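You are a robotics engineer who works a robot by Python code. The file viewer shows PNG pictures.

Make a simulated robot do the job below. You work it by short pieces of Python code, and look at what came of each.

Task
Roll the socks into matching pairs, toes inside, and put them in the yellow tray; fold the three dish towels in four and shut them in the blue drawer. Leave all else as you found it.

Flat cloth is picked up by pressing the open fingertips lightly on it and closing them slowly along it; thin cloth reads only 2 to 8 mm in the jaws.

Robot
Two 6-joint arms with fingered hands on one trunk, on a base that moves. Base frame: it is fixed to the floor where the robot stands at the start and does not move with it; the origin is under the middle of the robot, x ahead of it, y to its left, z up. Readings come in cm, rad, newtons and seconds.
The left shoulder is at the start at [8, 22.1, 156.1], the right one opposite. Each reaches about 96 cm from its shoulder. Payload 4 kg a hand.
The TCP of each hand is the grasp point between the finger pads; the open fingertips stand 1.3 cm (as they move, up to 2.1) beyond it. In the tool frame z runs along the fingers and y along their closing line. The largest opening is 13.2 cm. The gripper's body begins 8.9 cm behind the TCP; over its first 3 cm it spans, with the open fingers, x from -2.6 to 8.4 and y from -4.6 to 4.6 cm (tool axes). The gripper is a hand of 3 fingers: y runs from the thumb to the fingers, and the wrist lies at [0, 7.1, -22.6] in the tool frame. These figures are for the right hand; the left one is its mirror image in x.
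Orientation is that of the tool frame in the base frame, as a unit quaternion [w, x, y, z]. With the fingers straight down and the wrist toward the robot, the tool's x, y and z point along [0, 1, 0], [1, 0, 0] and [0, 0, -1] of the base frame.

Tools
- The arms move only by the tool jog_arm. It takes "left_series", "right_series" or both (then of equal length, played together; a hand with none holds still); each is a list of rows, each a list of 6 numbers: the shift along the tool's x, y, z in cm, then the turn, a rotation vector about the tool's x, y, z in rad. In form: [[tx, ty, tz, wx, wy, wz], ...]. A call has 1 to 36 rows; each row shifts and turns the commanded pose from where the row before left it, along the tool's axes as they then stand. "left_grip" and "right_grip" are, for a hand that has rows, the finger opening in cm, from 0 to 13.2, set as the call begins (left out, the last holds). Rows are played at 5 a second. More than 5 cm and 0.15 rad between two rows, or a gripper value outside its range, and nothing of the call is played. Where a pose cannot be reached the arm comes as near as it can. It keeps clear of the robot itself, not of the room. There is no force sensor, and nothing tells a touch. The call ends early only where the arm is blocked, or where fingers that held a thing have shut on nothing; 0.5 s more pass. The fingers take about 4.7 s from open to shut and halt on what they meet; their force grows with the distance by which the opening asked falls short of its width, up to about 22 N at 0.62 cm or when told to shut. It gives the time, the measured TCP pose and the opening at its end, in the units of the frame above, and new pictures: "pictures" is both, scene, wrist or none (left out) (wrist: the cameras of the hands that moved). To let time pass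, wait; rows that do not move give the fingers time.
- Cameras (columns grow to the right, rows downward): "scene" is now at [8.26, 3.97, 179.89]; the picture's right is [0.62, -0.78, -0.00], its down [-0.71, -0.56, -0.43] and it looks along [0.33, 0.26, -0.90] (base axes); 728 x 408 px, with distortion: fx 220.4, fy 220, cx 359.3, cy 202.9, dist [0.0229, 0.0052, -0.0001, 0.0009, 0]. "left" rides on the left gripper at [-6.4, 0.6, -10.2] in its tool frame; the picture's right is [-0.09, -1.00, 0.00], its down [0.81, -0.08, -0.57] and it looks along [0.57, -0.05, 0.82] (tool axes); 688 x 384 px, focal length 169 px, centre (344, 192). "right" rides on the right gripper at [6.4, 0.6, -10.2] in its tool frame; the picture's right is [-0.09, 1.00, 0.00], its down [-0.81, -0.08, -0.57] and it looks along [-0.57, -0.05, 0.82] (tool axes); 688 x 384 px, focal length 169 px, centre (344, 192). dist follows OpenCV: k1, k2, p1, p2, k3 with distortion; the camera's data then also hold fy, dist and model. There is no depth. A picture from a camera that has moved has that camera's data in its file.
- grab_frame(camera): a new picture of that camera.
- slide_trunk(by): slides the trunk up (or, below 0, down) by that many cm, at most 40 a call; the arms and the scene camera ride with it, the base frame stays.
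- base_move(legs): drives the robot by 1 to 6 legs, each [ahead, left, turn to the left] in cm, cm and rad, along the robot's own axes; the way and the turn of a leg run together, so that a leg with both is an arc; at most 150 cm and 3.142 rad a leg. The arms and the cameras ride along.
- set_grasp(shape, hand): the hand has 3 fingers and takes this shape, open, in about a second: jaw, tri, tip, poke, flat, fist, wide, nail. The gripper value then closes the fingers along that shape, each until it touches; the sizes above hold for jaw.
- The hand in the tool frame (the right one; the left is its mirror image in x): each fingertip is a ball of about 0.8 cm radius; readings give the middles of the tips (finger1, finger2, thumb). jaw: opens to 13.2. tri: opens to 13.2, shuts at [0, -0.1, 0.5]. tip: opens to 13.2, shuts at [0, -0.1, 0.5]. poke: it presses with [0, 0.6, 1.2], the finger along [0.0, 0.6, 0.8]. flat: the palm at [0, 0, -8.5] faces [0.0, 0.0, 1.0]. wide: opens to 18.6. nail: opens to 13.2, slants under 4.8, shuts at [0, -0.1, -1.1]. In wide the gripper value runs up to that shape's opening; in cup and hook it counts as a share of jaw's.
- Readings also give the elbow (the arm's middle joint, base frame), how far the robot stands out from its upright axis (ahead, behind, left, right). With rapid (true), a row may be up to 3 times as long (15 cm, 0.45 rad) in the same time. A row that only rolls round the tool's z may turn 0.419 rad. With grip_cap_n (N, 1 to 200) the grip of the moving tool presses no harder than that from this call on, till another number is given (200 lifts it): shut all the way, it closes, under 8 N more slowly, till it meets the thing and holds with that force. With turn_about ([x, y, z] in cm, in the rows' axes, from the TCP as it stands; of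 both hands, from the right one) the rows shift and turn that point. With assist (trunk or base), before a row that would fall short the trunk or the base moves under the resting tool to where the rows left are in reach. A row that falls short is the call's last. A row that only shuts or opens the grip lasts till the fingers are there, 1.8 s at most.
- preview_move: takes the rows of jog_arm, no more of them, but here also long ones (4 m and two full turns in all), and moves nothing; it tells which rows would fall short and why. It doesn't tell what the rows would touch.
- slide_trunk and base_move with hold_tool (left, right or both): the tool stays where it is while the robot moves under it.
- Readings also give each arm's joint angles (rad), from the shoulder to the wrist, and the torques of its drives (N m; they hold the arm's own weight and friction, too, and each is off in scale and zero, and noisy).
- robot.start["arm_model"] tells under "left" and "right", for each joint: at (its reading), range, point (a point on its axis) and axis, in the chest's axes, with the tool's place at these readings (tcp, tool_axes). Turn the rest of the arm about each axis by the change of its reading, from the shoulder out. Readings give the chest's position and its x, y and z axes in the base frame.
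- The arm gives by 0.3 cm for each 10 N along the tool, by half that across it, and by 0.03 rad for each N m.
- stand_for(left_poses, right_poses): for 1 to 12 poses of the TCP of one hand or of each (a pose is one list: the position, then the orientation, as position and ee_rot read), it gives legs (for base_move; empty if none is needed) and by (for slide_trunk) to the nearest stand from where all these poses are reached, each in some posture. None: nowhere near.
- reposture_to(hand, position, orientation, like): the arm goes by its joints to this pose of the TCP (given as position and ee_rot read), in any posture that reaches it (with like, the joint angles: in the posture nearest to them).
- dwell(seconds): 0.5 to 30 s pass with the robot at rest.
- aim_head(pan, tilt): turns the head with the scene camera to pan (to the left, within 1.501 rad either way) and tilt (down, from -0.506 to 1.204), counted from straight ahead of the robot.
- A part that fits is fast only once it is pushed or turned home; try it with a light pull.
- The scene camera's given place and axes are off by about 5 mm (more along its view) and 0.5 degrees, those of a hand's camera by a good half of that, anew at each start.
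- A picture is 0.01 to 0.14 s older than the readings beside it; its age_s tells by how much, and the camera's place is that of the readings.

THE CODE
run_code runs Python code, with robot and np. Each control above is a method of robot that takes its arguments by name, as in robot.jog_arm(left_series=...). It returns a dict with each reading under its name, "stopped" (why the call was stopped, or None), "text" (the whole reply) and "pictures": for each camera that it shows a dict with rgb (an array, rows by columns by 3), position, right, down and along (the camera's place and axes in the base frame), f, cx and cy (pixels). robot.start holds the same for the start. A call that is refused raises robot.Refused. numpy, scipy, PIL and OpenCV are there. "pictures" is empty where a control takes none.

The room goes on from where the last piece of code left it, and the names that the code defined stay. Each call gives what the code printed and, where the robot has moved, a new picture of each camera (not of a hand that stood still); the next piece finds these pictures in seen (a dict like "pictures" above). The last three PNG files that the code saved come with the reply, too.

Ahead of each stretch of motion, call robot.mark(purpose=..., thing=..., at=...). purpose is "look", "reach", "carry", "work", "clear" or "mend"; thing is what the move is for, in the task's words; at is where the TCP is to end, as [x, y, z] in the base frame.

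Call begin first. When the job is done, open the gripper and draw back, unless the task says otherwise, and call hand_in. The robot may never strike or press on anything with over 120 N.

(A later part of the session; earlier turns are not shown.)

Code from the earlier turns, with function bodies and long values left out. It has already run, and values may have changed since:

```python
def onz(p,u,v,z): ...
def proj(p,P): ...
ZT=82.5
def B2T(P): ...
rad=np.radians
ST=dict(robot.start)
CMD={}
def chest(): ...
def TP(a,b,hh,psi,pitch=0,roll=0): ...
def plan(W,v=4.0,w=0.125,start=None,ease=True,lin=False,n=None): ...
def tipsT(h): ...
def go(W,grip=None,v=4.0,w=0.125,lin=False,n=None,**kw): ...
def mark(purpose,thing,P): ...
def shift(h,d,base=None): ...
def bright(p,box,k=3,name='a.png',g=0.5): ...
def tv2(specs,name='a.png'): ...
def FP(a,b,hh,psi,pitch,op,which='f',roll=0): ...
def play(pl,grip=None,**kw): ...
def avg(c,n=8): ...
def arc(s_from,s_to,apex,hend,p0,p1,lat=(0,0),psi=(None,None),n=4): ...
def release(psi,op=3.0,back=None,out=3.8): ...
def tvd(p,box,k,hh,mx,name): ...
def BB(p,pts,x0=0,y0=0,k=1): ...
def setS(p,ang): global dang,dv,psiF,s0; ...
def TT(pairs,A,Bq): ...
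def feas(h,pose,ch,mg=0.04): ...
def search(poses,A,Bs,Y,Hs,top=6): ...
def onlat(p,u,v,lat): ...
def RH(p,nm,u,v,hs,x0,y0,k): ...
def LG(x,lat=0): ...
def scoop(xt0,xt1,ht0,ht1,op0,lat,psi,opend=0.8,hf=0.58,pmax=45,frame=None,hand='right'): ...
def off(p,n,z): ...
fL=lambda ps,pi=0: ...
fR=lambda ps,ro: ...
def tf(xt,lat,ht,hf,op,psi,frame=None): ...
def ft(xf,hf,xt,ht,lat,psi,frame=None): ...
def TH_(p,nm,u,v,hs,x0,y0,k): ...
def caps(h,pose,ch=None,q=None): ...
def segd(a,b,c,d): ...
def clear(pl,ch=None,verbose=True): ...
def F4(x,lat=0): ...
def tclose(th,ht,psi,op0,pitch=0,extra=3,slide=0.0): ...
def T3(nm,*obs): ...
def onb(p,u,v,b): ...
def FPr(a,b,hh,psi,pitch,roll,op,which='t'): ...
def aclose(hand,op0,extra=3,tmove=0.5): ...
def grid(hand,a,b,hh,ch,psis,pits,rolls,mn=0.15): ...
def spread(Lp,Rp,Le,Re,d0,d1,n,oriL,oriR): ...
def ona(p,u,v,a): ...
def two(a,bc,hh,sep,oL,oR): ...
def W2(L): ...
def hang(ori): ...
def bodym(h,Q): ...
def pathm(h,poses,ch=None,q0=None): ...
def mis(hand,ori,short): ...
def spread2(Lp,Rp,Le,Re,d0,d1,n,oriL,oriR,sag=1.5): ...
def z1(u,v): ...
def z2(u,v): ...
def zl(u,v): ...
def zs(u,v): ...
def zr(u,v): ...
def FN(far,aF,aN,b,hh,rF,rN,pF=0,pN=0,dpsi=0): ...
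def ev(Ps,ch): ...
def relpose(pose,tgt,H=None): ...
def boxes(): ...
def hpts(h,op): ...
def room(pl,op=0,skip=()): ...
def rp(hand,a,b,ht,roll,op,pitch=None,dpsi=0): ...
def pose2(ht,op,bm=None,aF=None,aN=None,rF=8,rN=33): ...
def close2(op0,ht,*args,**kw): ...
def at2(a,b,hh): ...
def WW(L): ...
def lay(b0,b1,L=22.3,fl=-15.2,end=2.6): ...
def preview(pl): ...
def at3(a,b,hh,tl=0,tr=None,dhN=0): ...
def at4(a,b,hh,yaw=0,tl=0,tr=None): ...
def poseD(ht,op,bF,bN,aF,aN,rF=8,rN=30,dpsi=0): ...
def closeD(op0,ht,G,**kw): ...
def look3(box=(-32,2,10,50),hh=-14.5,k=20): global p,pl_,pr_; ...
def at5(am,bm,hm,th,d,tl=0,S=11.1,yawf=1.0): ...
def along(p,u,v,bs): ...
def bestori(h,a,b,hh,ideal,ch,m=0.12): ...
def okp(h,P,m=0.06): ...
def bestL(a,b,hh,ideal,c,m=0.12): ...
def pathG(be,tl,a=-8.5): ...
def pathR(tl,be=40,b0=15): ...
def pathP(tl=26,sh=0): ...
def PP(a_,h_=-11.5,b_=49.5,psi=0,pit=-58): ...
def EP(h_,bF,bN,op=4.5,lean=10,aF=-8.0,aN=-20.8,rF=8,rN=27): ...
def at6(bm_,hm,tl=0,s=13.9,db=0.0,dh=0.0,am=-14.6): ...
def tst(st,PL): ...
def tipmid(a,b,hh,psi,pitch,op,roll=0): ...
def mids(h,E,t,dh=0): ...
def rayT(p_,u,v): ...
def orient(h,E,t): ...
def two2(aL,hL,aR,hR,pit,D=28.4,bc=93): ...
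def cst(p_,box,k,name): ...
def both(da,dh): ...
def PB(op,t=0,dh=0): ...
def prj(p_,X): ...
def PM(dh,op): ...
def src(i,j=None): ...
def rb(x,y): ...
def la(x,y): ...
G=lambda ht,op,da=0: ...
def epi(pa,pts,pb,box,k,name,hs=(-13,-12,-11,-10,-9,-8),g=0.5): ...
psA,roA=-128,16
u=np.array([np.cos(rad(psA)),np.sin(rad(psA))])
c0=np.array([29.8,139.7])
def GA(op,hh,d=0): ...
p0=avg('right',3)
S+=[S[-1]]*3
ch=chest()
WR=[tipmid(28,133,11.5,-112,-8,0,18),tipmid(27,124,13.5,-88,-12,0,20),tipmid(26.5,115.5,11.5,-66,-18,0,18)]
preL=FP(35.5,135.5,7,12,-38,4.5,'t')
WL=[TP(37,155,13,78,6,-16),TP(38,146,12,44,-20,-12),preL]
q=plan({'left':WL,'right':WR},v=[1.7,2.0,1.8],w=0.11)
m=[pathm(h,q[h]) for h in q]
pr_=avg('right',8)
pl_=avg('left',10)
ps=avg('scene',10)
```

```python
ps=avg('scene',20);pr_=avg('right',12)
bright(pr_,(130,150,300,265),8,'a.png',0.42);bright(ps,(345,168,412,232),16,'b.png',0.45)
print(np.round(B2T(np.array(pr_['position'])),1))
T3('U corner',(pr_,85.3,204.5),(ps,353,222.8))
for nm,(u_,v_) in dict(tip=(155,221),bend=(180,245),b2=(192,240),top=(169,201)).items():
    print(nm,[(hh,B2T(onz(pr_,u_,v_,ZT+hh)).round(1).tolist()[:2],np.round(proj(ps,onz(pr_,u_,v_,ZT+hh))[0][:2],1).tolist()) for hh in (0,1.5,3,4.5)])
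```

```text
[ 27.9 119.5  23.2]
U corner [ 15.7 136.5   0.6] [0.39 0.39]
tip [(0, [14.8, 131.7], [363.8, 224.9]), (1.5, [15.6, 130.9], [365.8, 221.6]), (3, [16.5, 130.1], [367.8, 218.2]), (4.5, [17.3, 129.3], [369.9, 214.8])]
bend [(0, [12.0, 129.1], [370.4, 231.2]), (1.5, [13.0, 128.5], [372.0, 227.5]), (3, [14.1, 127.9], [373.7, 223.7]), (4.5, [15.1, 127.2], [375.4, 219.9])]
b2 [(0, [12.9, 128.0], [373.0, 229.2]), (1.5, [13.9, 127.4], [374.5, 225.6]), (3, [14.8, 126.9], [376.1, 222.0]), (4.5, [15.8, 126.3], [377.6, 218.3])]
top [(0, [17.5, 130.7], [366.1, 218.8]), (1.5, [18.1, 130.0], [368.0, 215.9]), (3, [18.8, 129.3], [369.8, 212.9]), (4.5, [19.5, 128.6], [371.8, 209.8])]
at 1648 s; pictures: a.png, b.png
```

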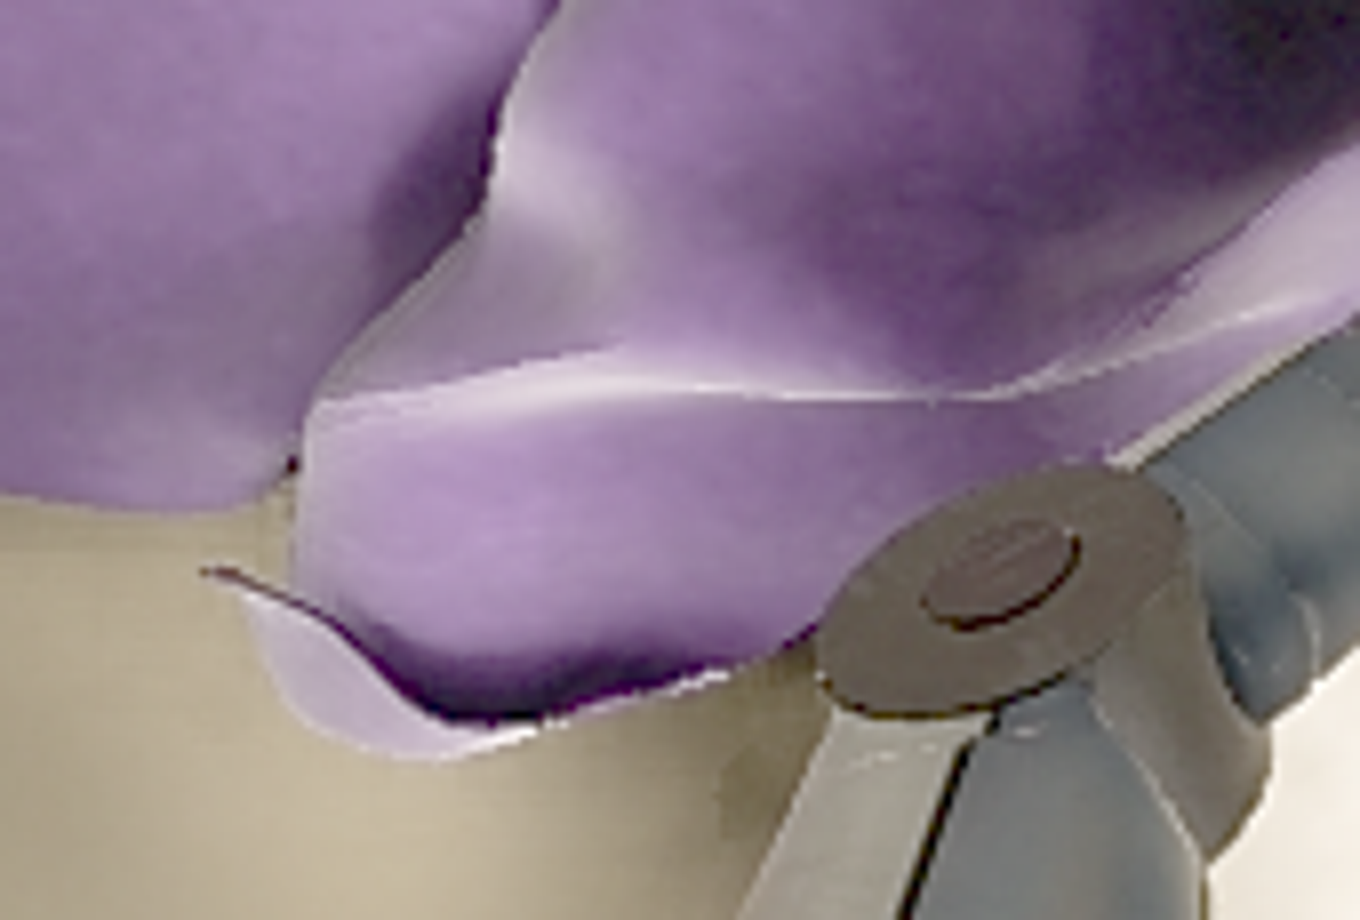

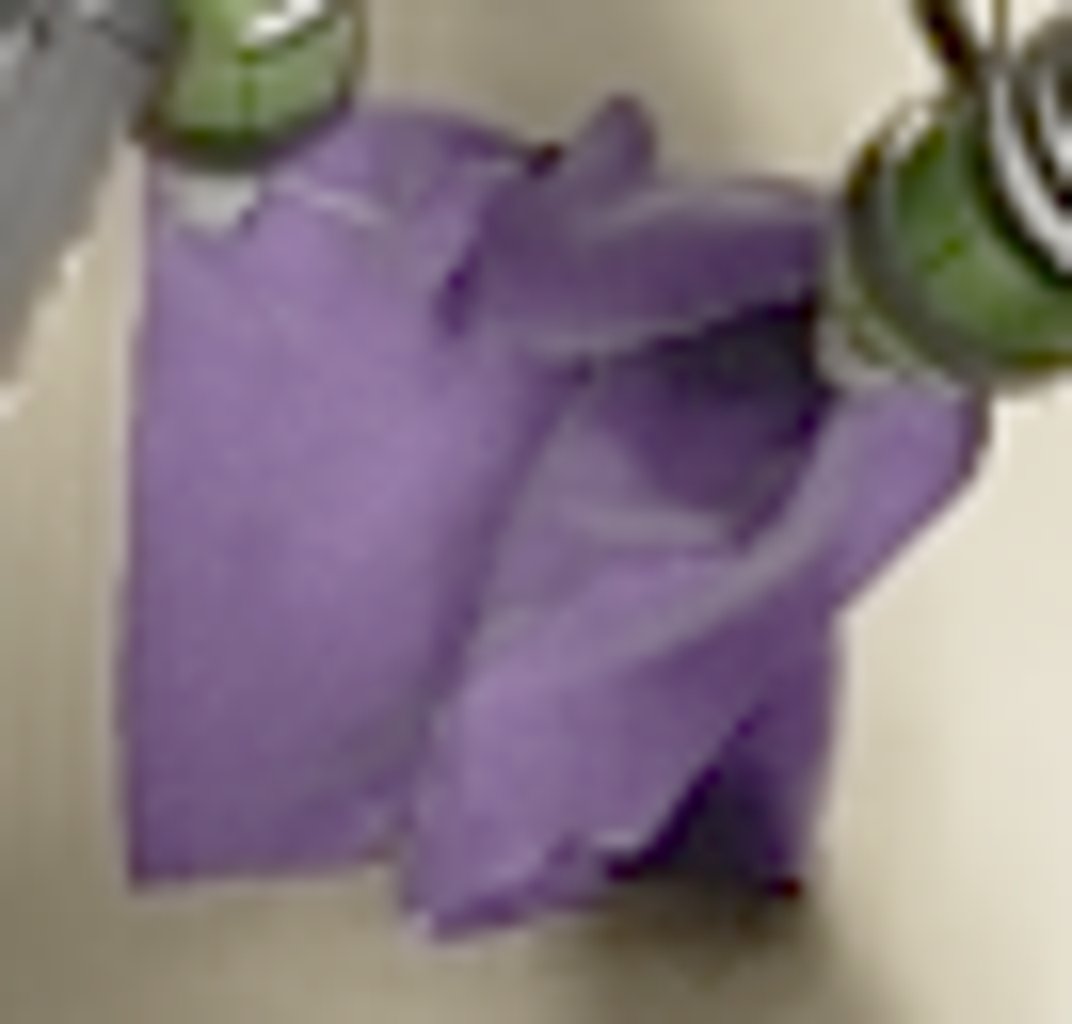

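```python
preL=rp('left',18.2,134.2,7.5,6,2.4,dpsi=-9)
WL=[TP(31,137,11,36,-24,-8),TP(23,136,10.5,64,-8,-7),preL]
WR=[tipmid(27,113,11.3,-65,-18,0,18),tipmid(28,109.5,10.5,-62,-18,0,18),tipmid(29,106.5,9.5,-60,-18,0,18)]
q=plan({'left':WL,'right':WR},v=[2.4,2.4,1.8],w=0.12);m=[pathm(h,q[h]) for h in q];print(len(q['left']),m,clear(q,verbose=False));assert min(x[0] for x in m)>0.05
mark('mend','purple dish towel',rp('left',18.2,133.5,0.3,6,2.4,dpsi=-9))
play(q,grip={'left':2.4})
pr_=avg('right',8);pl_=avg('left',10);ps=avg('scene',10)
bright(pr_,(60,0,440,280),3,'b.png',0.42);tv2([(pl_,(6,32,114,142),26,0.3,0.45),(ps,(6,44,102,142),17,1.5,0.5)],'c.png');bright(pl_,(260,20,580,260),4,'a.png',0.45)
```

```text
13 [(0.07, 7.2, 0.12), (0.05, 9.1, 0.04)] (np.float64(7.2), 0, 'cam', 'cam')
Traceback (most recent call last):
  File "code566", line 4, in <module>
    q=plan({'left':WL,'right':WR},v=[2.4,2.4,1.8],w=0.12);m=[pathm(h,q[h]) for h in q];print(len(q['left']),m,clear(q,verbose=False));assert min(x[0] for x in m)>0.05
                                                                                                                                             ^^^^^^^^^^^^^^^^^^^^^^^^^
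AssertionError
at 1648 s; pictures: none, as the robot has not moved
```

```python
WL=[TP(31,137,11,36,-27,-11),TP(23,136,10.5,64,-10,-10),preL]
WR=[tipmid(27,113,11.3,-65,-20,0,20),tipmid(28,109.5,10.5,-62,-22,0,22),tipmid(29,106.5,9.5,-60,-24,0,22)]
q=plan({'left':WL,'right':WR},v=[2.4,2.4,1.8],w=0.12);m=[pathm(h,q[h]) for h in q];print(len(q['left']),m,clear(q,verbose=False));assert min(x[0] for x in m)>0.05
mark('mend','purple dish towel',rp('left',18.2,133.5,0.3,6,2.4,dpsi=-9))
play(q,grip={'left':2.4})
pr_=avg('right',8);pl_=avg('left',10);ps=avg('scene',10)
bright(pr_,(60,0,440,280),3,'b.png',0.42);tv2([(pl_,(6,32,114,142),26,0.3,0.45),(ps,(6,44,102,142),17,1.5,0.5)],'c.png');bright(pl_,(260,20,580,260),4,'a.png',0.45)
```

```text
13 [(0.11, 7.2, 0.12), (0.13, 8.5, 0.04)] (np.float64(7.2), 0, 'cam', 'cam')
left T [ 18.07 134.21   7.93] err [-0.09 -0.02 -0.11] rot 0.003 open 2.39 tips h [7.48 7.37 7.47]
right T [ 28.81 106.5    9.96] err [ 0.02 -0.03  0.04] rot 0.003 open 0.0 tips h [10.09  9.22  9.14]
at 1652 s; pictures: scene, right, left, b.png, c.png, a.png
```

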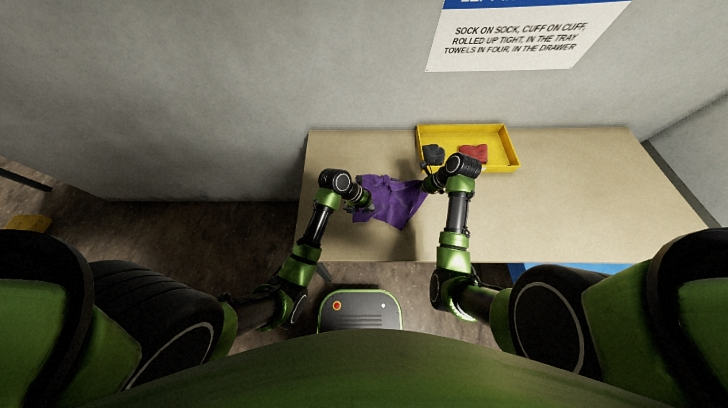

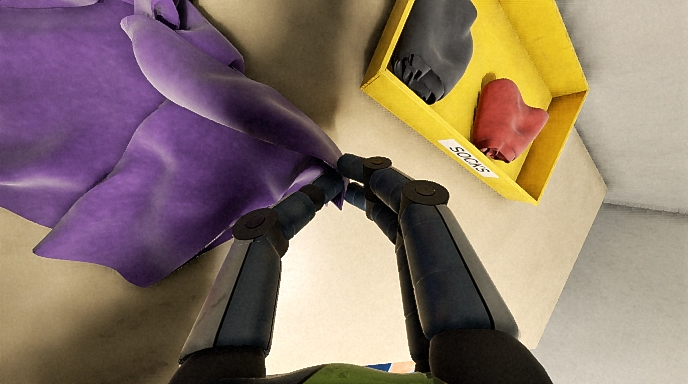

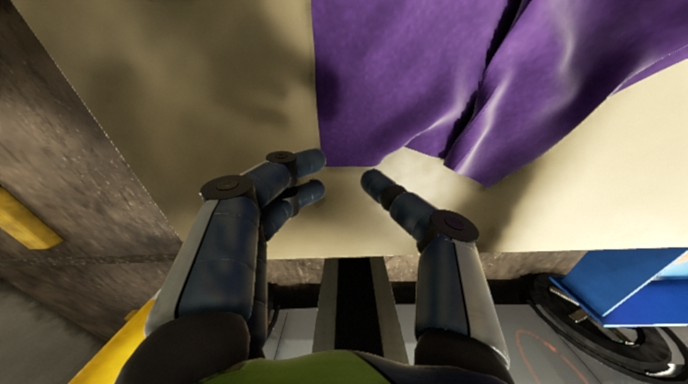

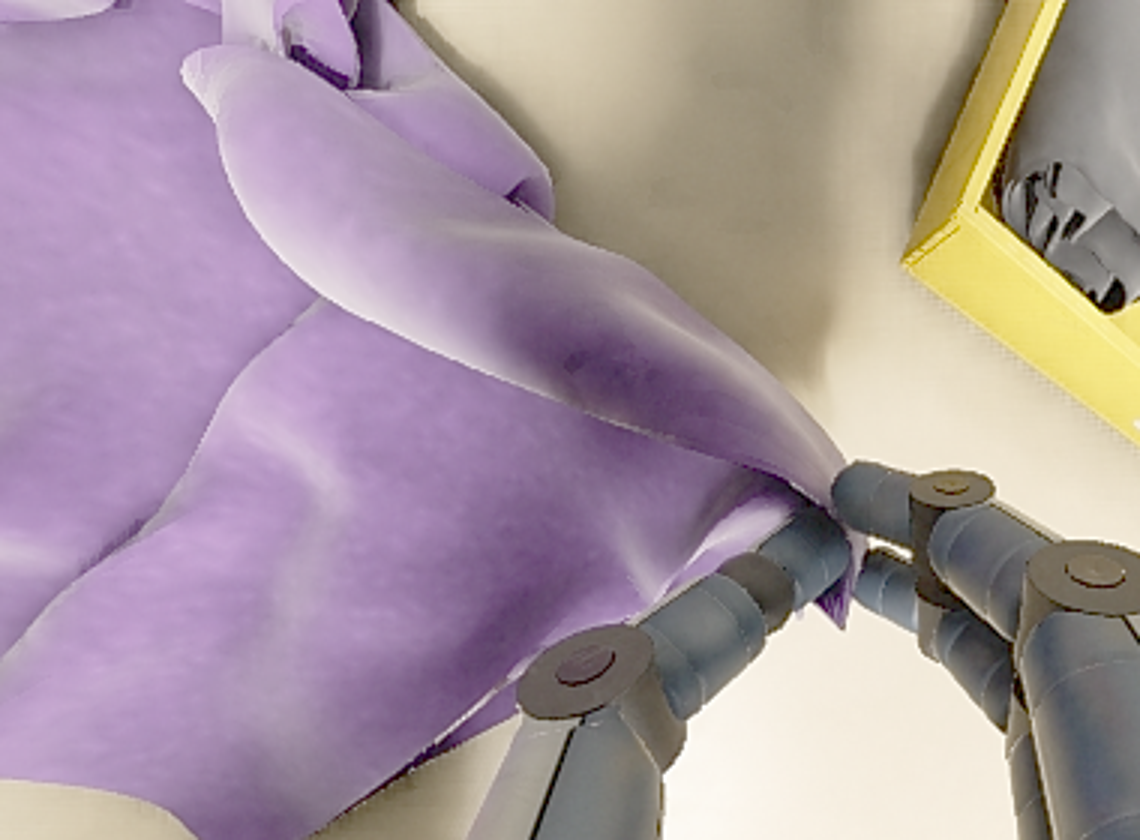

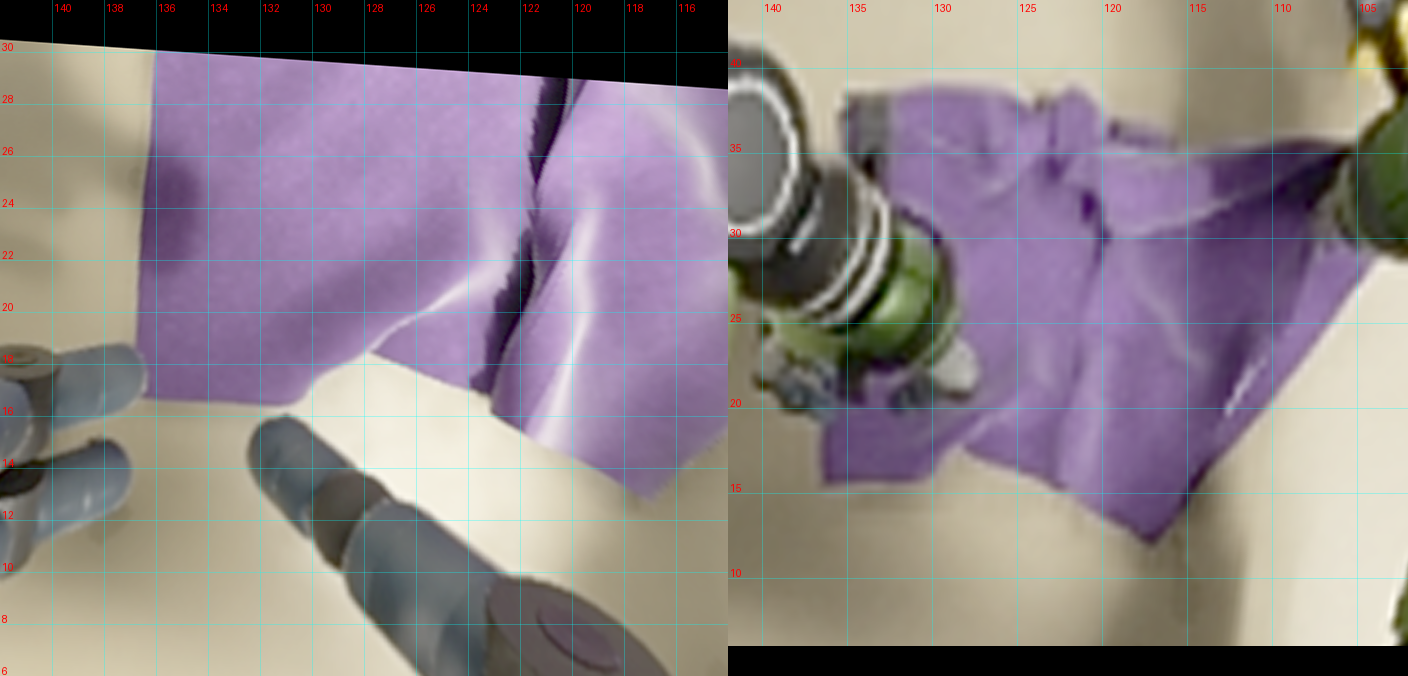

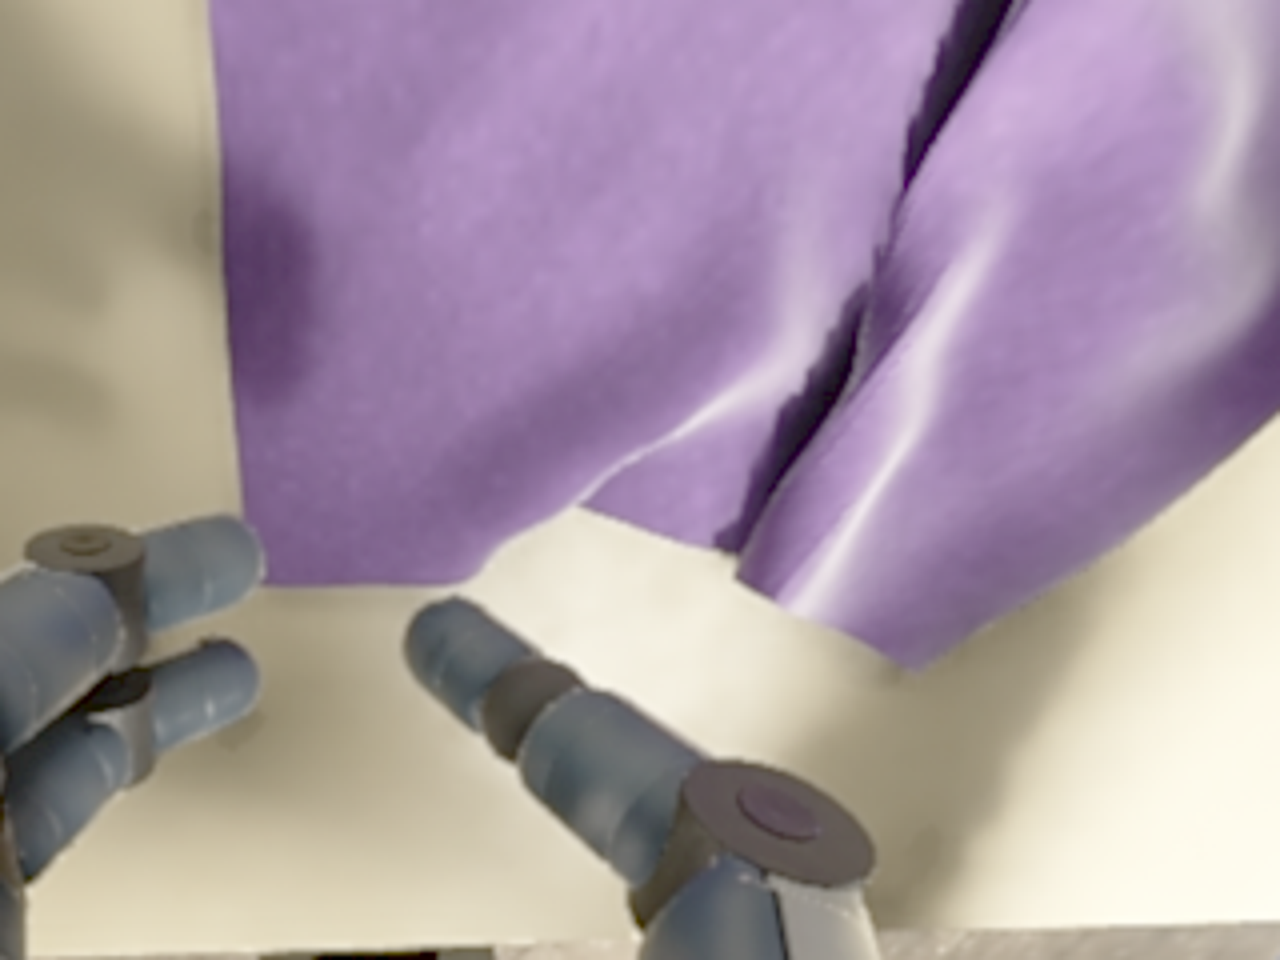

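```python
G=lambda ht,op: rp('left',19.0,133.55,ht,6,op,dpsi=-8)
mark('mend','purple dish towel',G(0.25,2.4))
go({'left':[G(2.8,2.4),G(0.28,2.4)]},v=[1.8,0.8]);print(tipsT('left'))
S=[G(0.24,max(0,2.4-0.56*k)) for k in range(1,6)];S+=[S[-1]]*3
play({'left':S},grip={'left':0},grip_cap_n=14);print(ST['left_fingertips'])
gap=np.mean([x[1] for x in ST['left_fingertips'][:2]])-ST['left_fingertips'][2][1];print('gap',gap)
if gap>1.0:
    W={'left':[shift('left',[0,0.1,1.2]),shift('left',[-0.5,1.0,2.5])],'right':[tipmid(29.2,103,8.5,-58,-26,0,22),tipmid(29.5,98,6.5,-56,-28,0,22)]}
    q=plan(W,v=[1.2,1.4],w=0.1);m=[pathm(h,q[h]) for h in q];print(m);assert min(x[0] for x in m)>0.04
    play(q)
pr_=avg('right',8);pl_=avg('left',8);ps=avg('scene',10)
bright(pr_,(0,20,400,340),3,'b.png',0.42);tv2([(ps,(6,44,92,142),20,0.5,0.5)],'c.png');bright(pl_,(280,20,640,240),3,'a.png',0.45)
```

```text
left T [ 18.93 133.52   1.02] err [-0.03 -0.07  0.2 ] rot 0.004 open 2.44 tips h [0.56 0.45 0.57]
[[ 20.48 135.34   0.56]
 [ 18.04 135.66   0.45]
 [ 18.71 131.51   0.57]]
left T [ 19.02 133.49   1.02] err [ 0.05 -0.11  0.24] rot 0.003 open 0.0 tips h [0.6  0.38 0.72]
[[-1.16, 0.6, 0.55], [1.17, 0.66, 0.53], [0.01, -0.8, 0.29]]
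gap 1.4300000000000002
[(0.52, 6.8, 0.02), (0.15, 9.4, 0.05)]
left T [ 18.43 134.56   3.2 ] err [-0.03 -0.03 -0.08] rot 0.005 open 0.0 tips h [2.78 2.57 2.89]
right T [29.28 97.97  6.87] err [ 0.01 -0.07 -0.04] rot 0.003 open 0.0 tips h [7.04 6.21 6.18]
at 1659 s; pictures: scene, right, left, b.png, c.png, a.png
```

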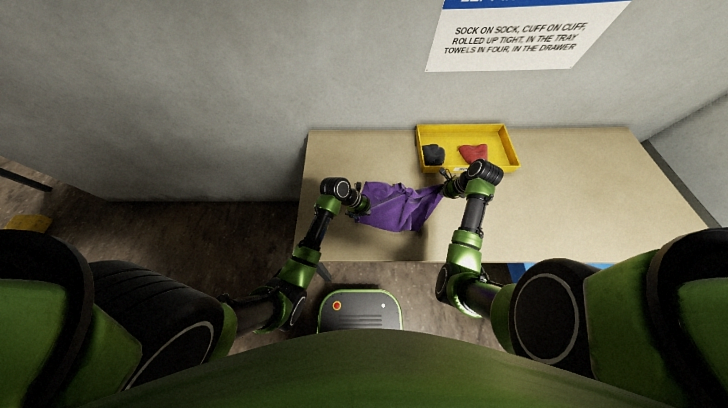

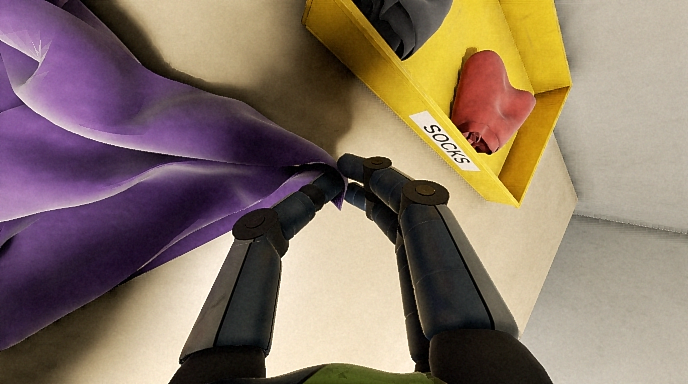

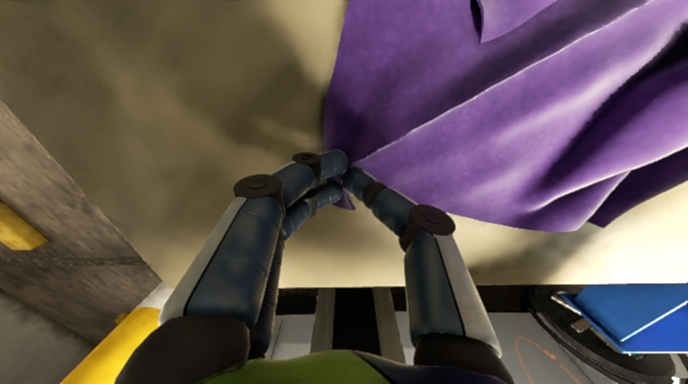

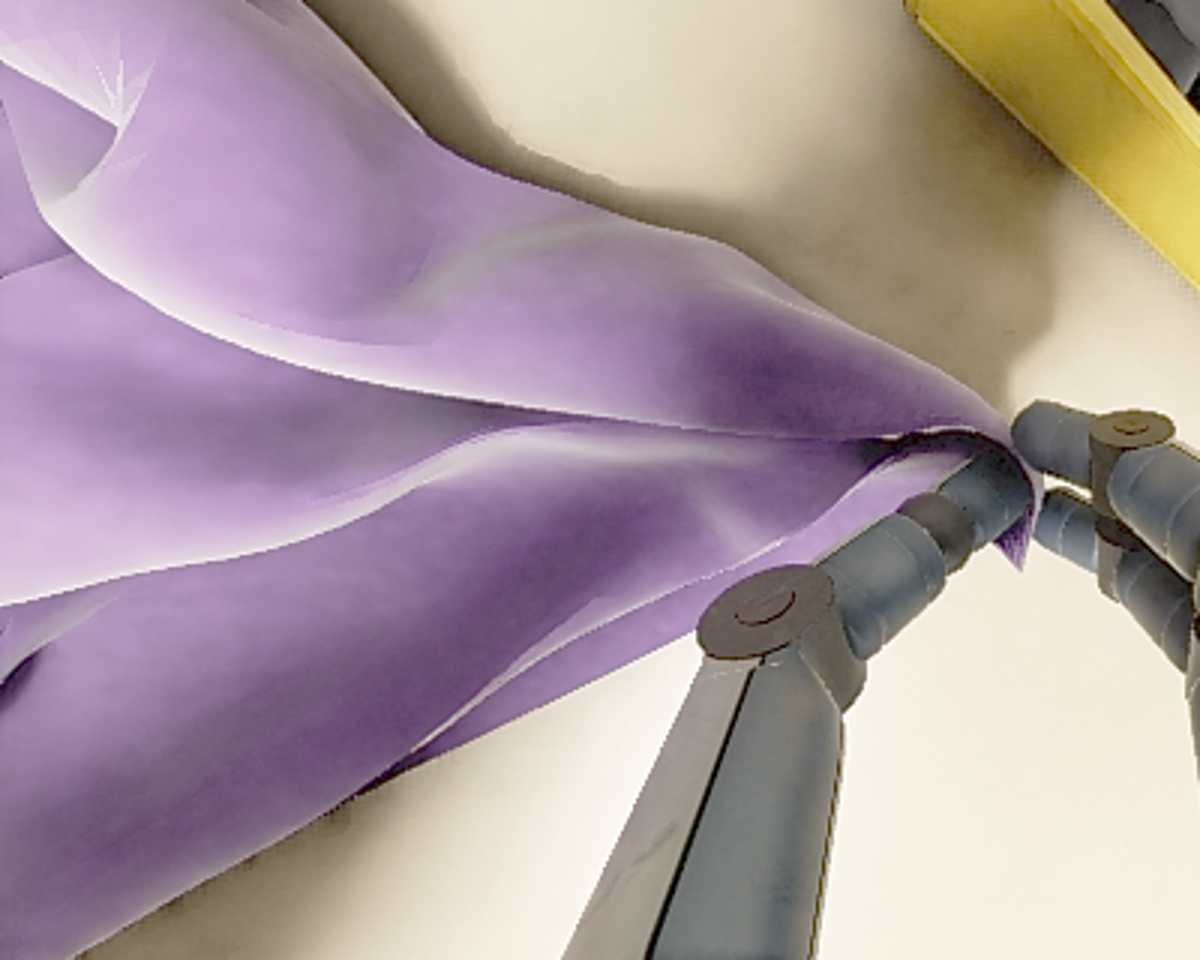

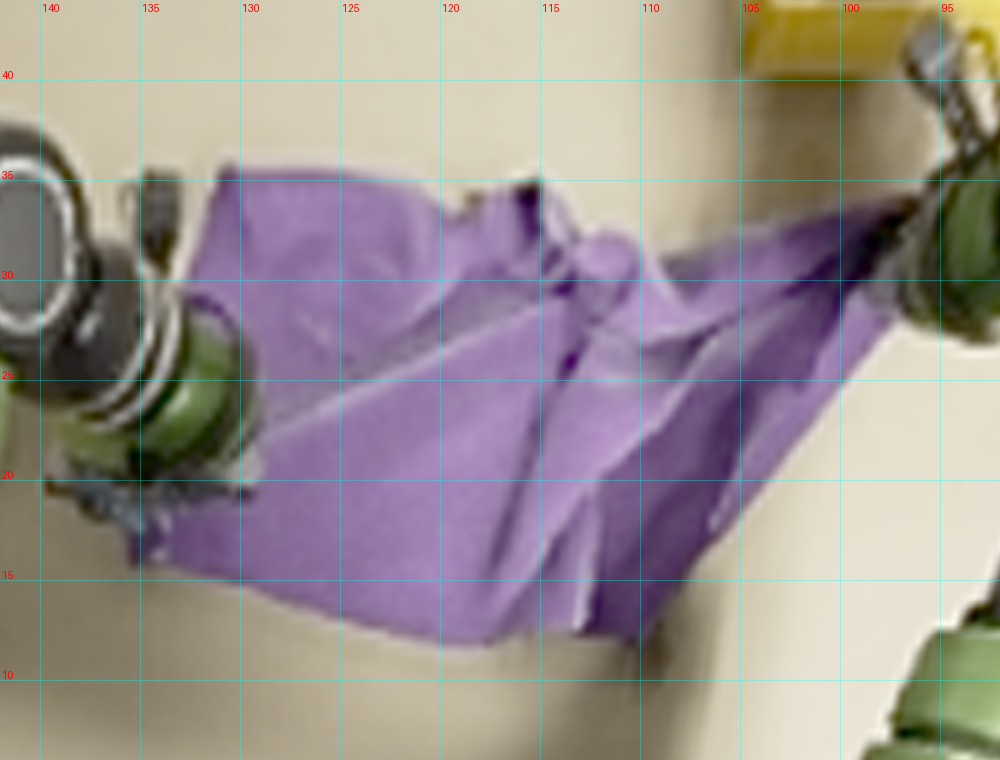

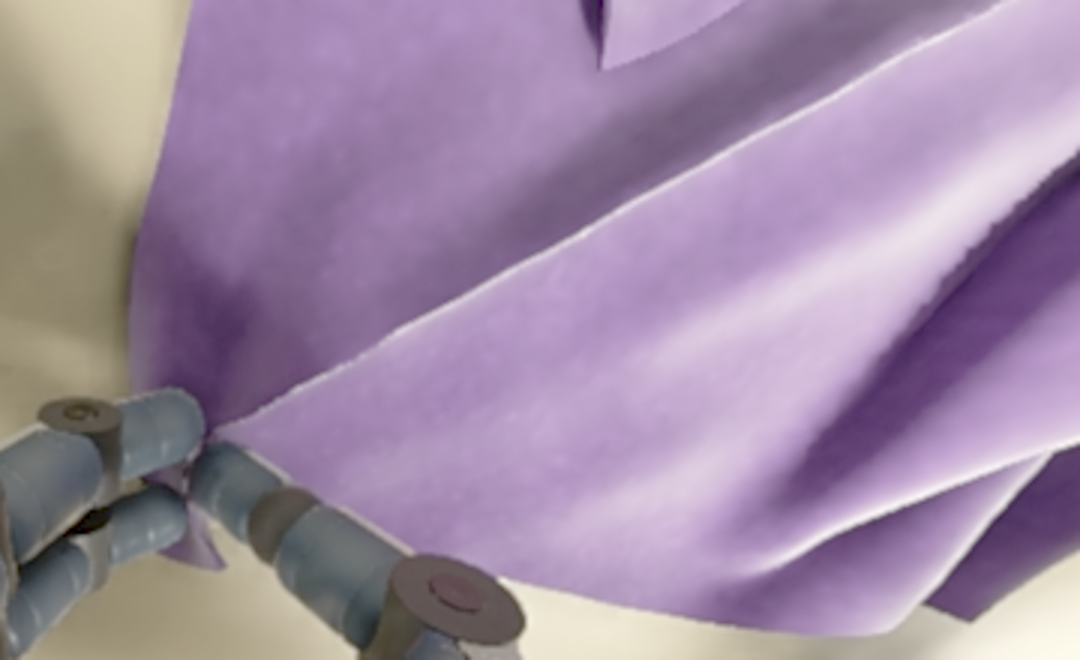

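```python
ps=avg('scene',24);pl_=avg('left',14);pr_=avg('right',12)
bright(pl_,(500,110,688,250),7,'a.png',0.42);bright(pr_,(0,190,260,360),5,'b.png',0.38);bright(ps,(380,175,450,240),15,'c.png',0.45)
T3('corner?',(pl_,603.5,227),(ps,419,230));T3('ridge end',(pl_,575,231),(ps,398,231.5))
print([B2T(onz(pr_,0,350,ZT+hh)).round(1) for hh in (0,1,2,3)])
```

```text
corner? [ 11.9 109.8   1.2] [0.17 0.17]
ridge end [ 12.3 117.2   2.8] [1.75 1.75]
[array([ 10. , 111.7,   0. ]), array([ 11. , 111.2,   1. ]), array([ 12. , 110.8,   2. ]), array([ 13.1, 110.3,   3. ])]
at 1659 s; pictures: a.png, b.png, c.png
```

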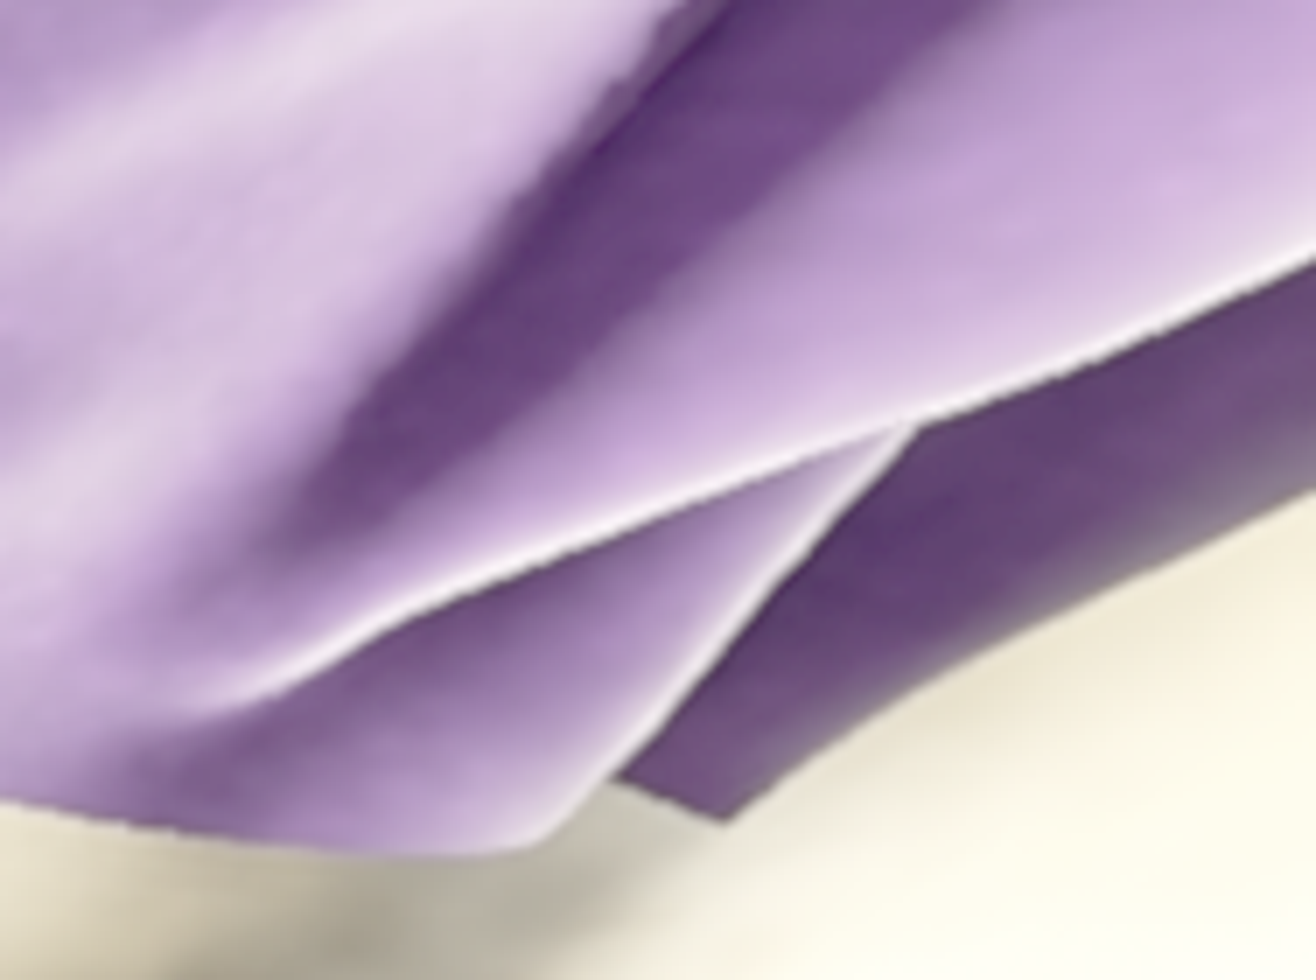

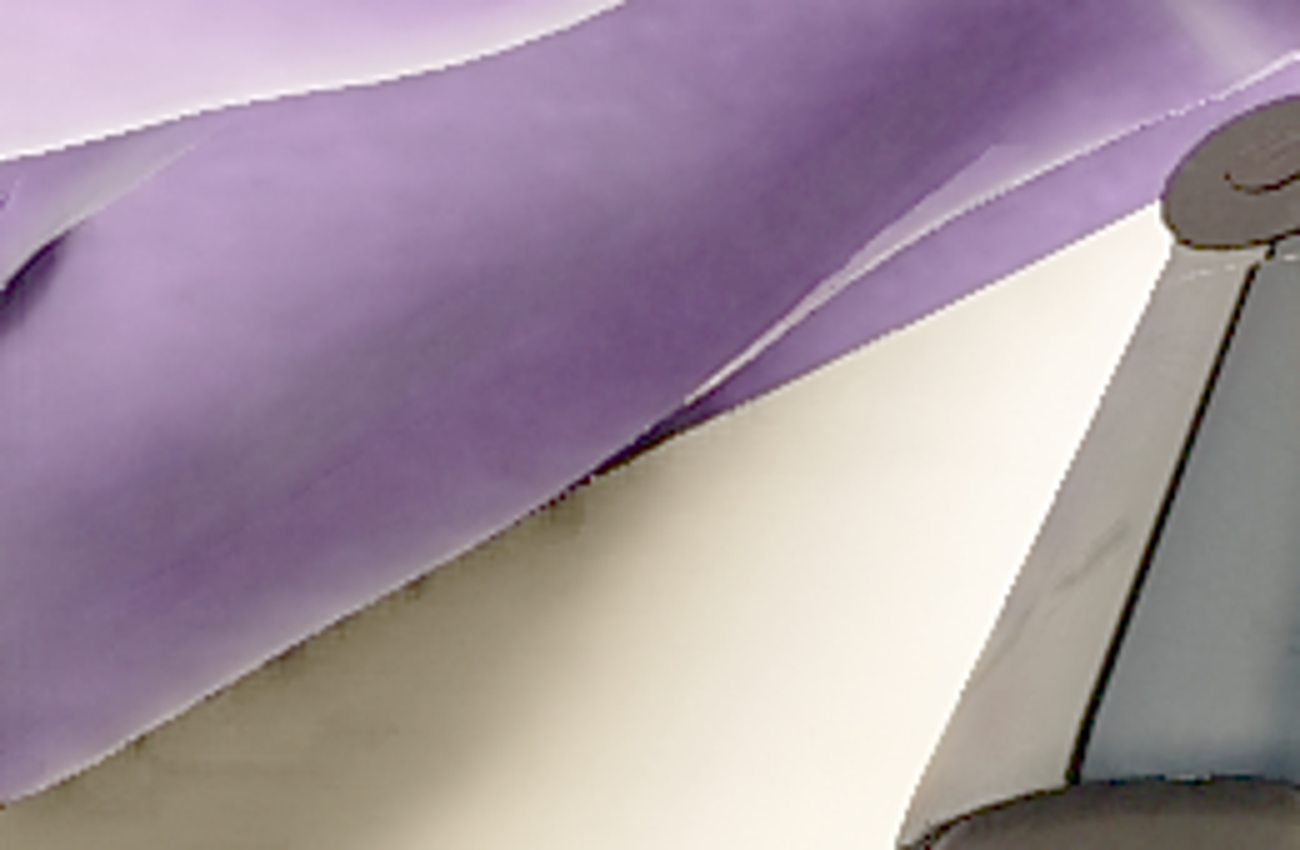

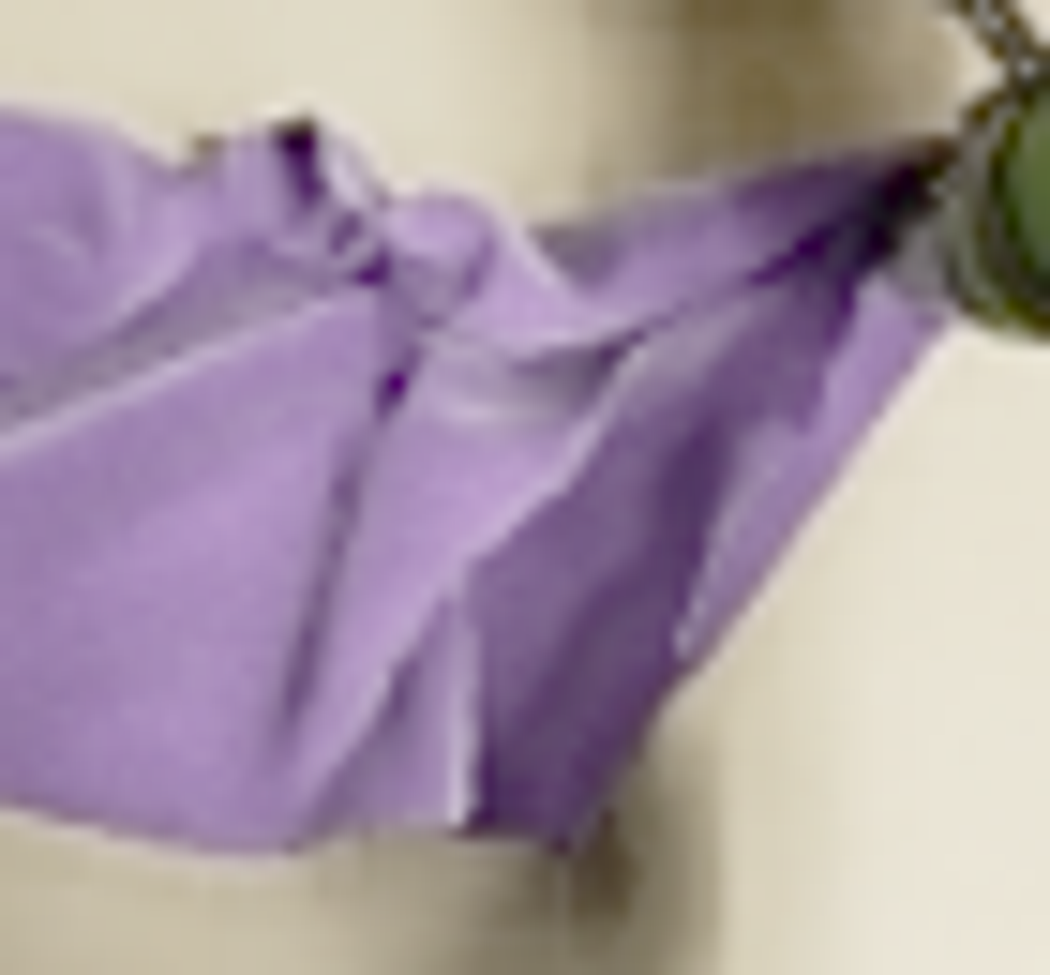

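```python
W={'right':[tipmid(26,99.5,15,-38,-42,0,16),tipmid(20,101.5,26.5,-18,-62,0,6)],'left':[TP(18,135,5,82,2,-9),TP(17,135.5,8,84,5,-12)]}
q=plan(W,v=[1.8,1.8],w=0.09);m=[pathm(h,q[h]) for h in q];print(m,max(np.linalg.norm(a_[0]-b_[0]) for a_,b_ in zip(q['left'],q['right'])),np.linalg.norm(CMD['left'][0]-CMD['right'][0]));assert min(x[0] for x in m)>0.04
mark('mend','purple dish towel',W['right'][-1])
play(q)
pr_=avg('right',8);pl_=avg('left',10);ps=avg('scene',14)
bright(pr_,(0,0,420,300),3,'b.png',0.42);bright(ps,(345,160,465,250),10,'c.png',0.5);bright(pl_,(330,0,688,280),4,'a.png',0.45)
```

```text
[(0.04, 2.3, 0.07), (0.52, 2.8, 0.02)] 38.85767283017395 38.29771765375298
Traceback (most recent call last):
  File "code570", line 2, in <module>
    q=plan(W,v=[1.8,1.8],w=0.09);m=[pathm(h,q[h]) for h in q];print(m,max(np.linalg.norm(a_[0]-b_[0]) for a_,b_ in zip(q['left'],q['right'])),np.linalg.norm(CMD['left'][0]-CMD['right'][0]));assert min(x[0] for x in m)>0.04
                                                                                                                                                                                                     ^^^^^^^^^^^^^^^^^^^^^^^^^
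AssertionError
at 1659 s; pictures: none, as the robot has not moved
```

```python
W={'right':[tipmid(26,99.8,15,-38,-47,0,18),tipmid(20,102.2,26.5,-18,-68,0,8)],'left':[TP(18,135,5,82,2,-9),TP(17,135.5,8,84,5,-12)]}
q=plan(W,v=[1.8,1.8],w=0.09);m=[pathm(h,q[h]) for h in q];print(m,max(np.linalg.norm(a_[0]-b_[0]) for a_,b_ in zip(q['left'],q['right'])));assert min(x[0] for x in m)>0.04
mark('mend','purple dish towel',W['right'][-1])
play(q)
pr_=avg('right',8);pl_=avg('left',10);ps=avg('scene',14)
bright(pr_,(0,0,420,300),3,'b.png',0.42);bright(ps,(345,160,465,250),10,'c.png',0.5);bright(pl_,(330,0,688,280),4,'a.png',0.45)
```

```text
[(0.05, 1.3, 0.08), (0.52, 2.8, 0.02)] 38.23212924564387
right T [ 19.7  102.2   26.66] err [ 0.11 -0.07 -0.06] rot 0.002 open 0.0 tips h [27.06 26.97 25.87]
left T [ 16.98 135.55   7.92] err [-0.01  0.05 -0.08] rot 0.005 open 0.0 tips h [7.57 7.1  7.7 ]
at 1664 s; pictures: scene, right, left, b.png, c.png, a.png
```

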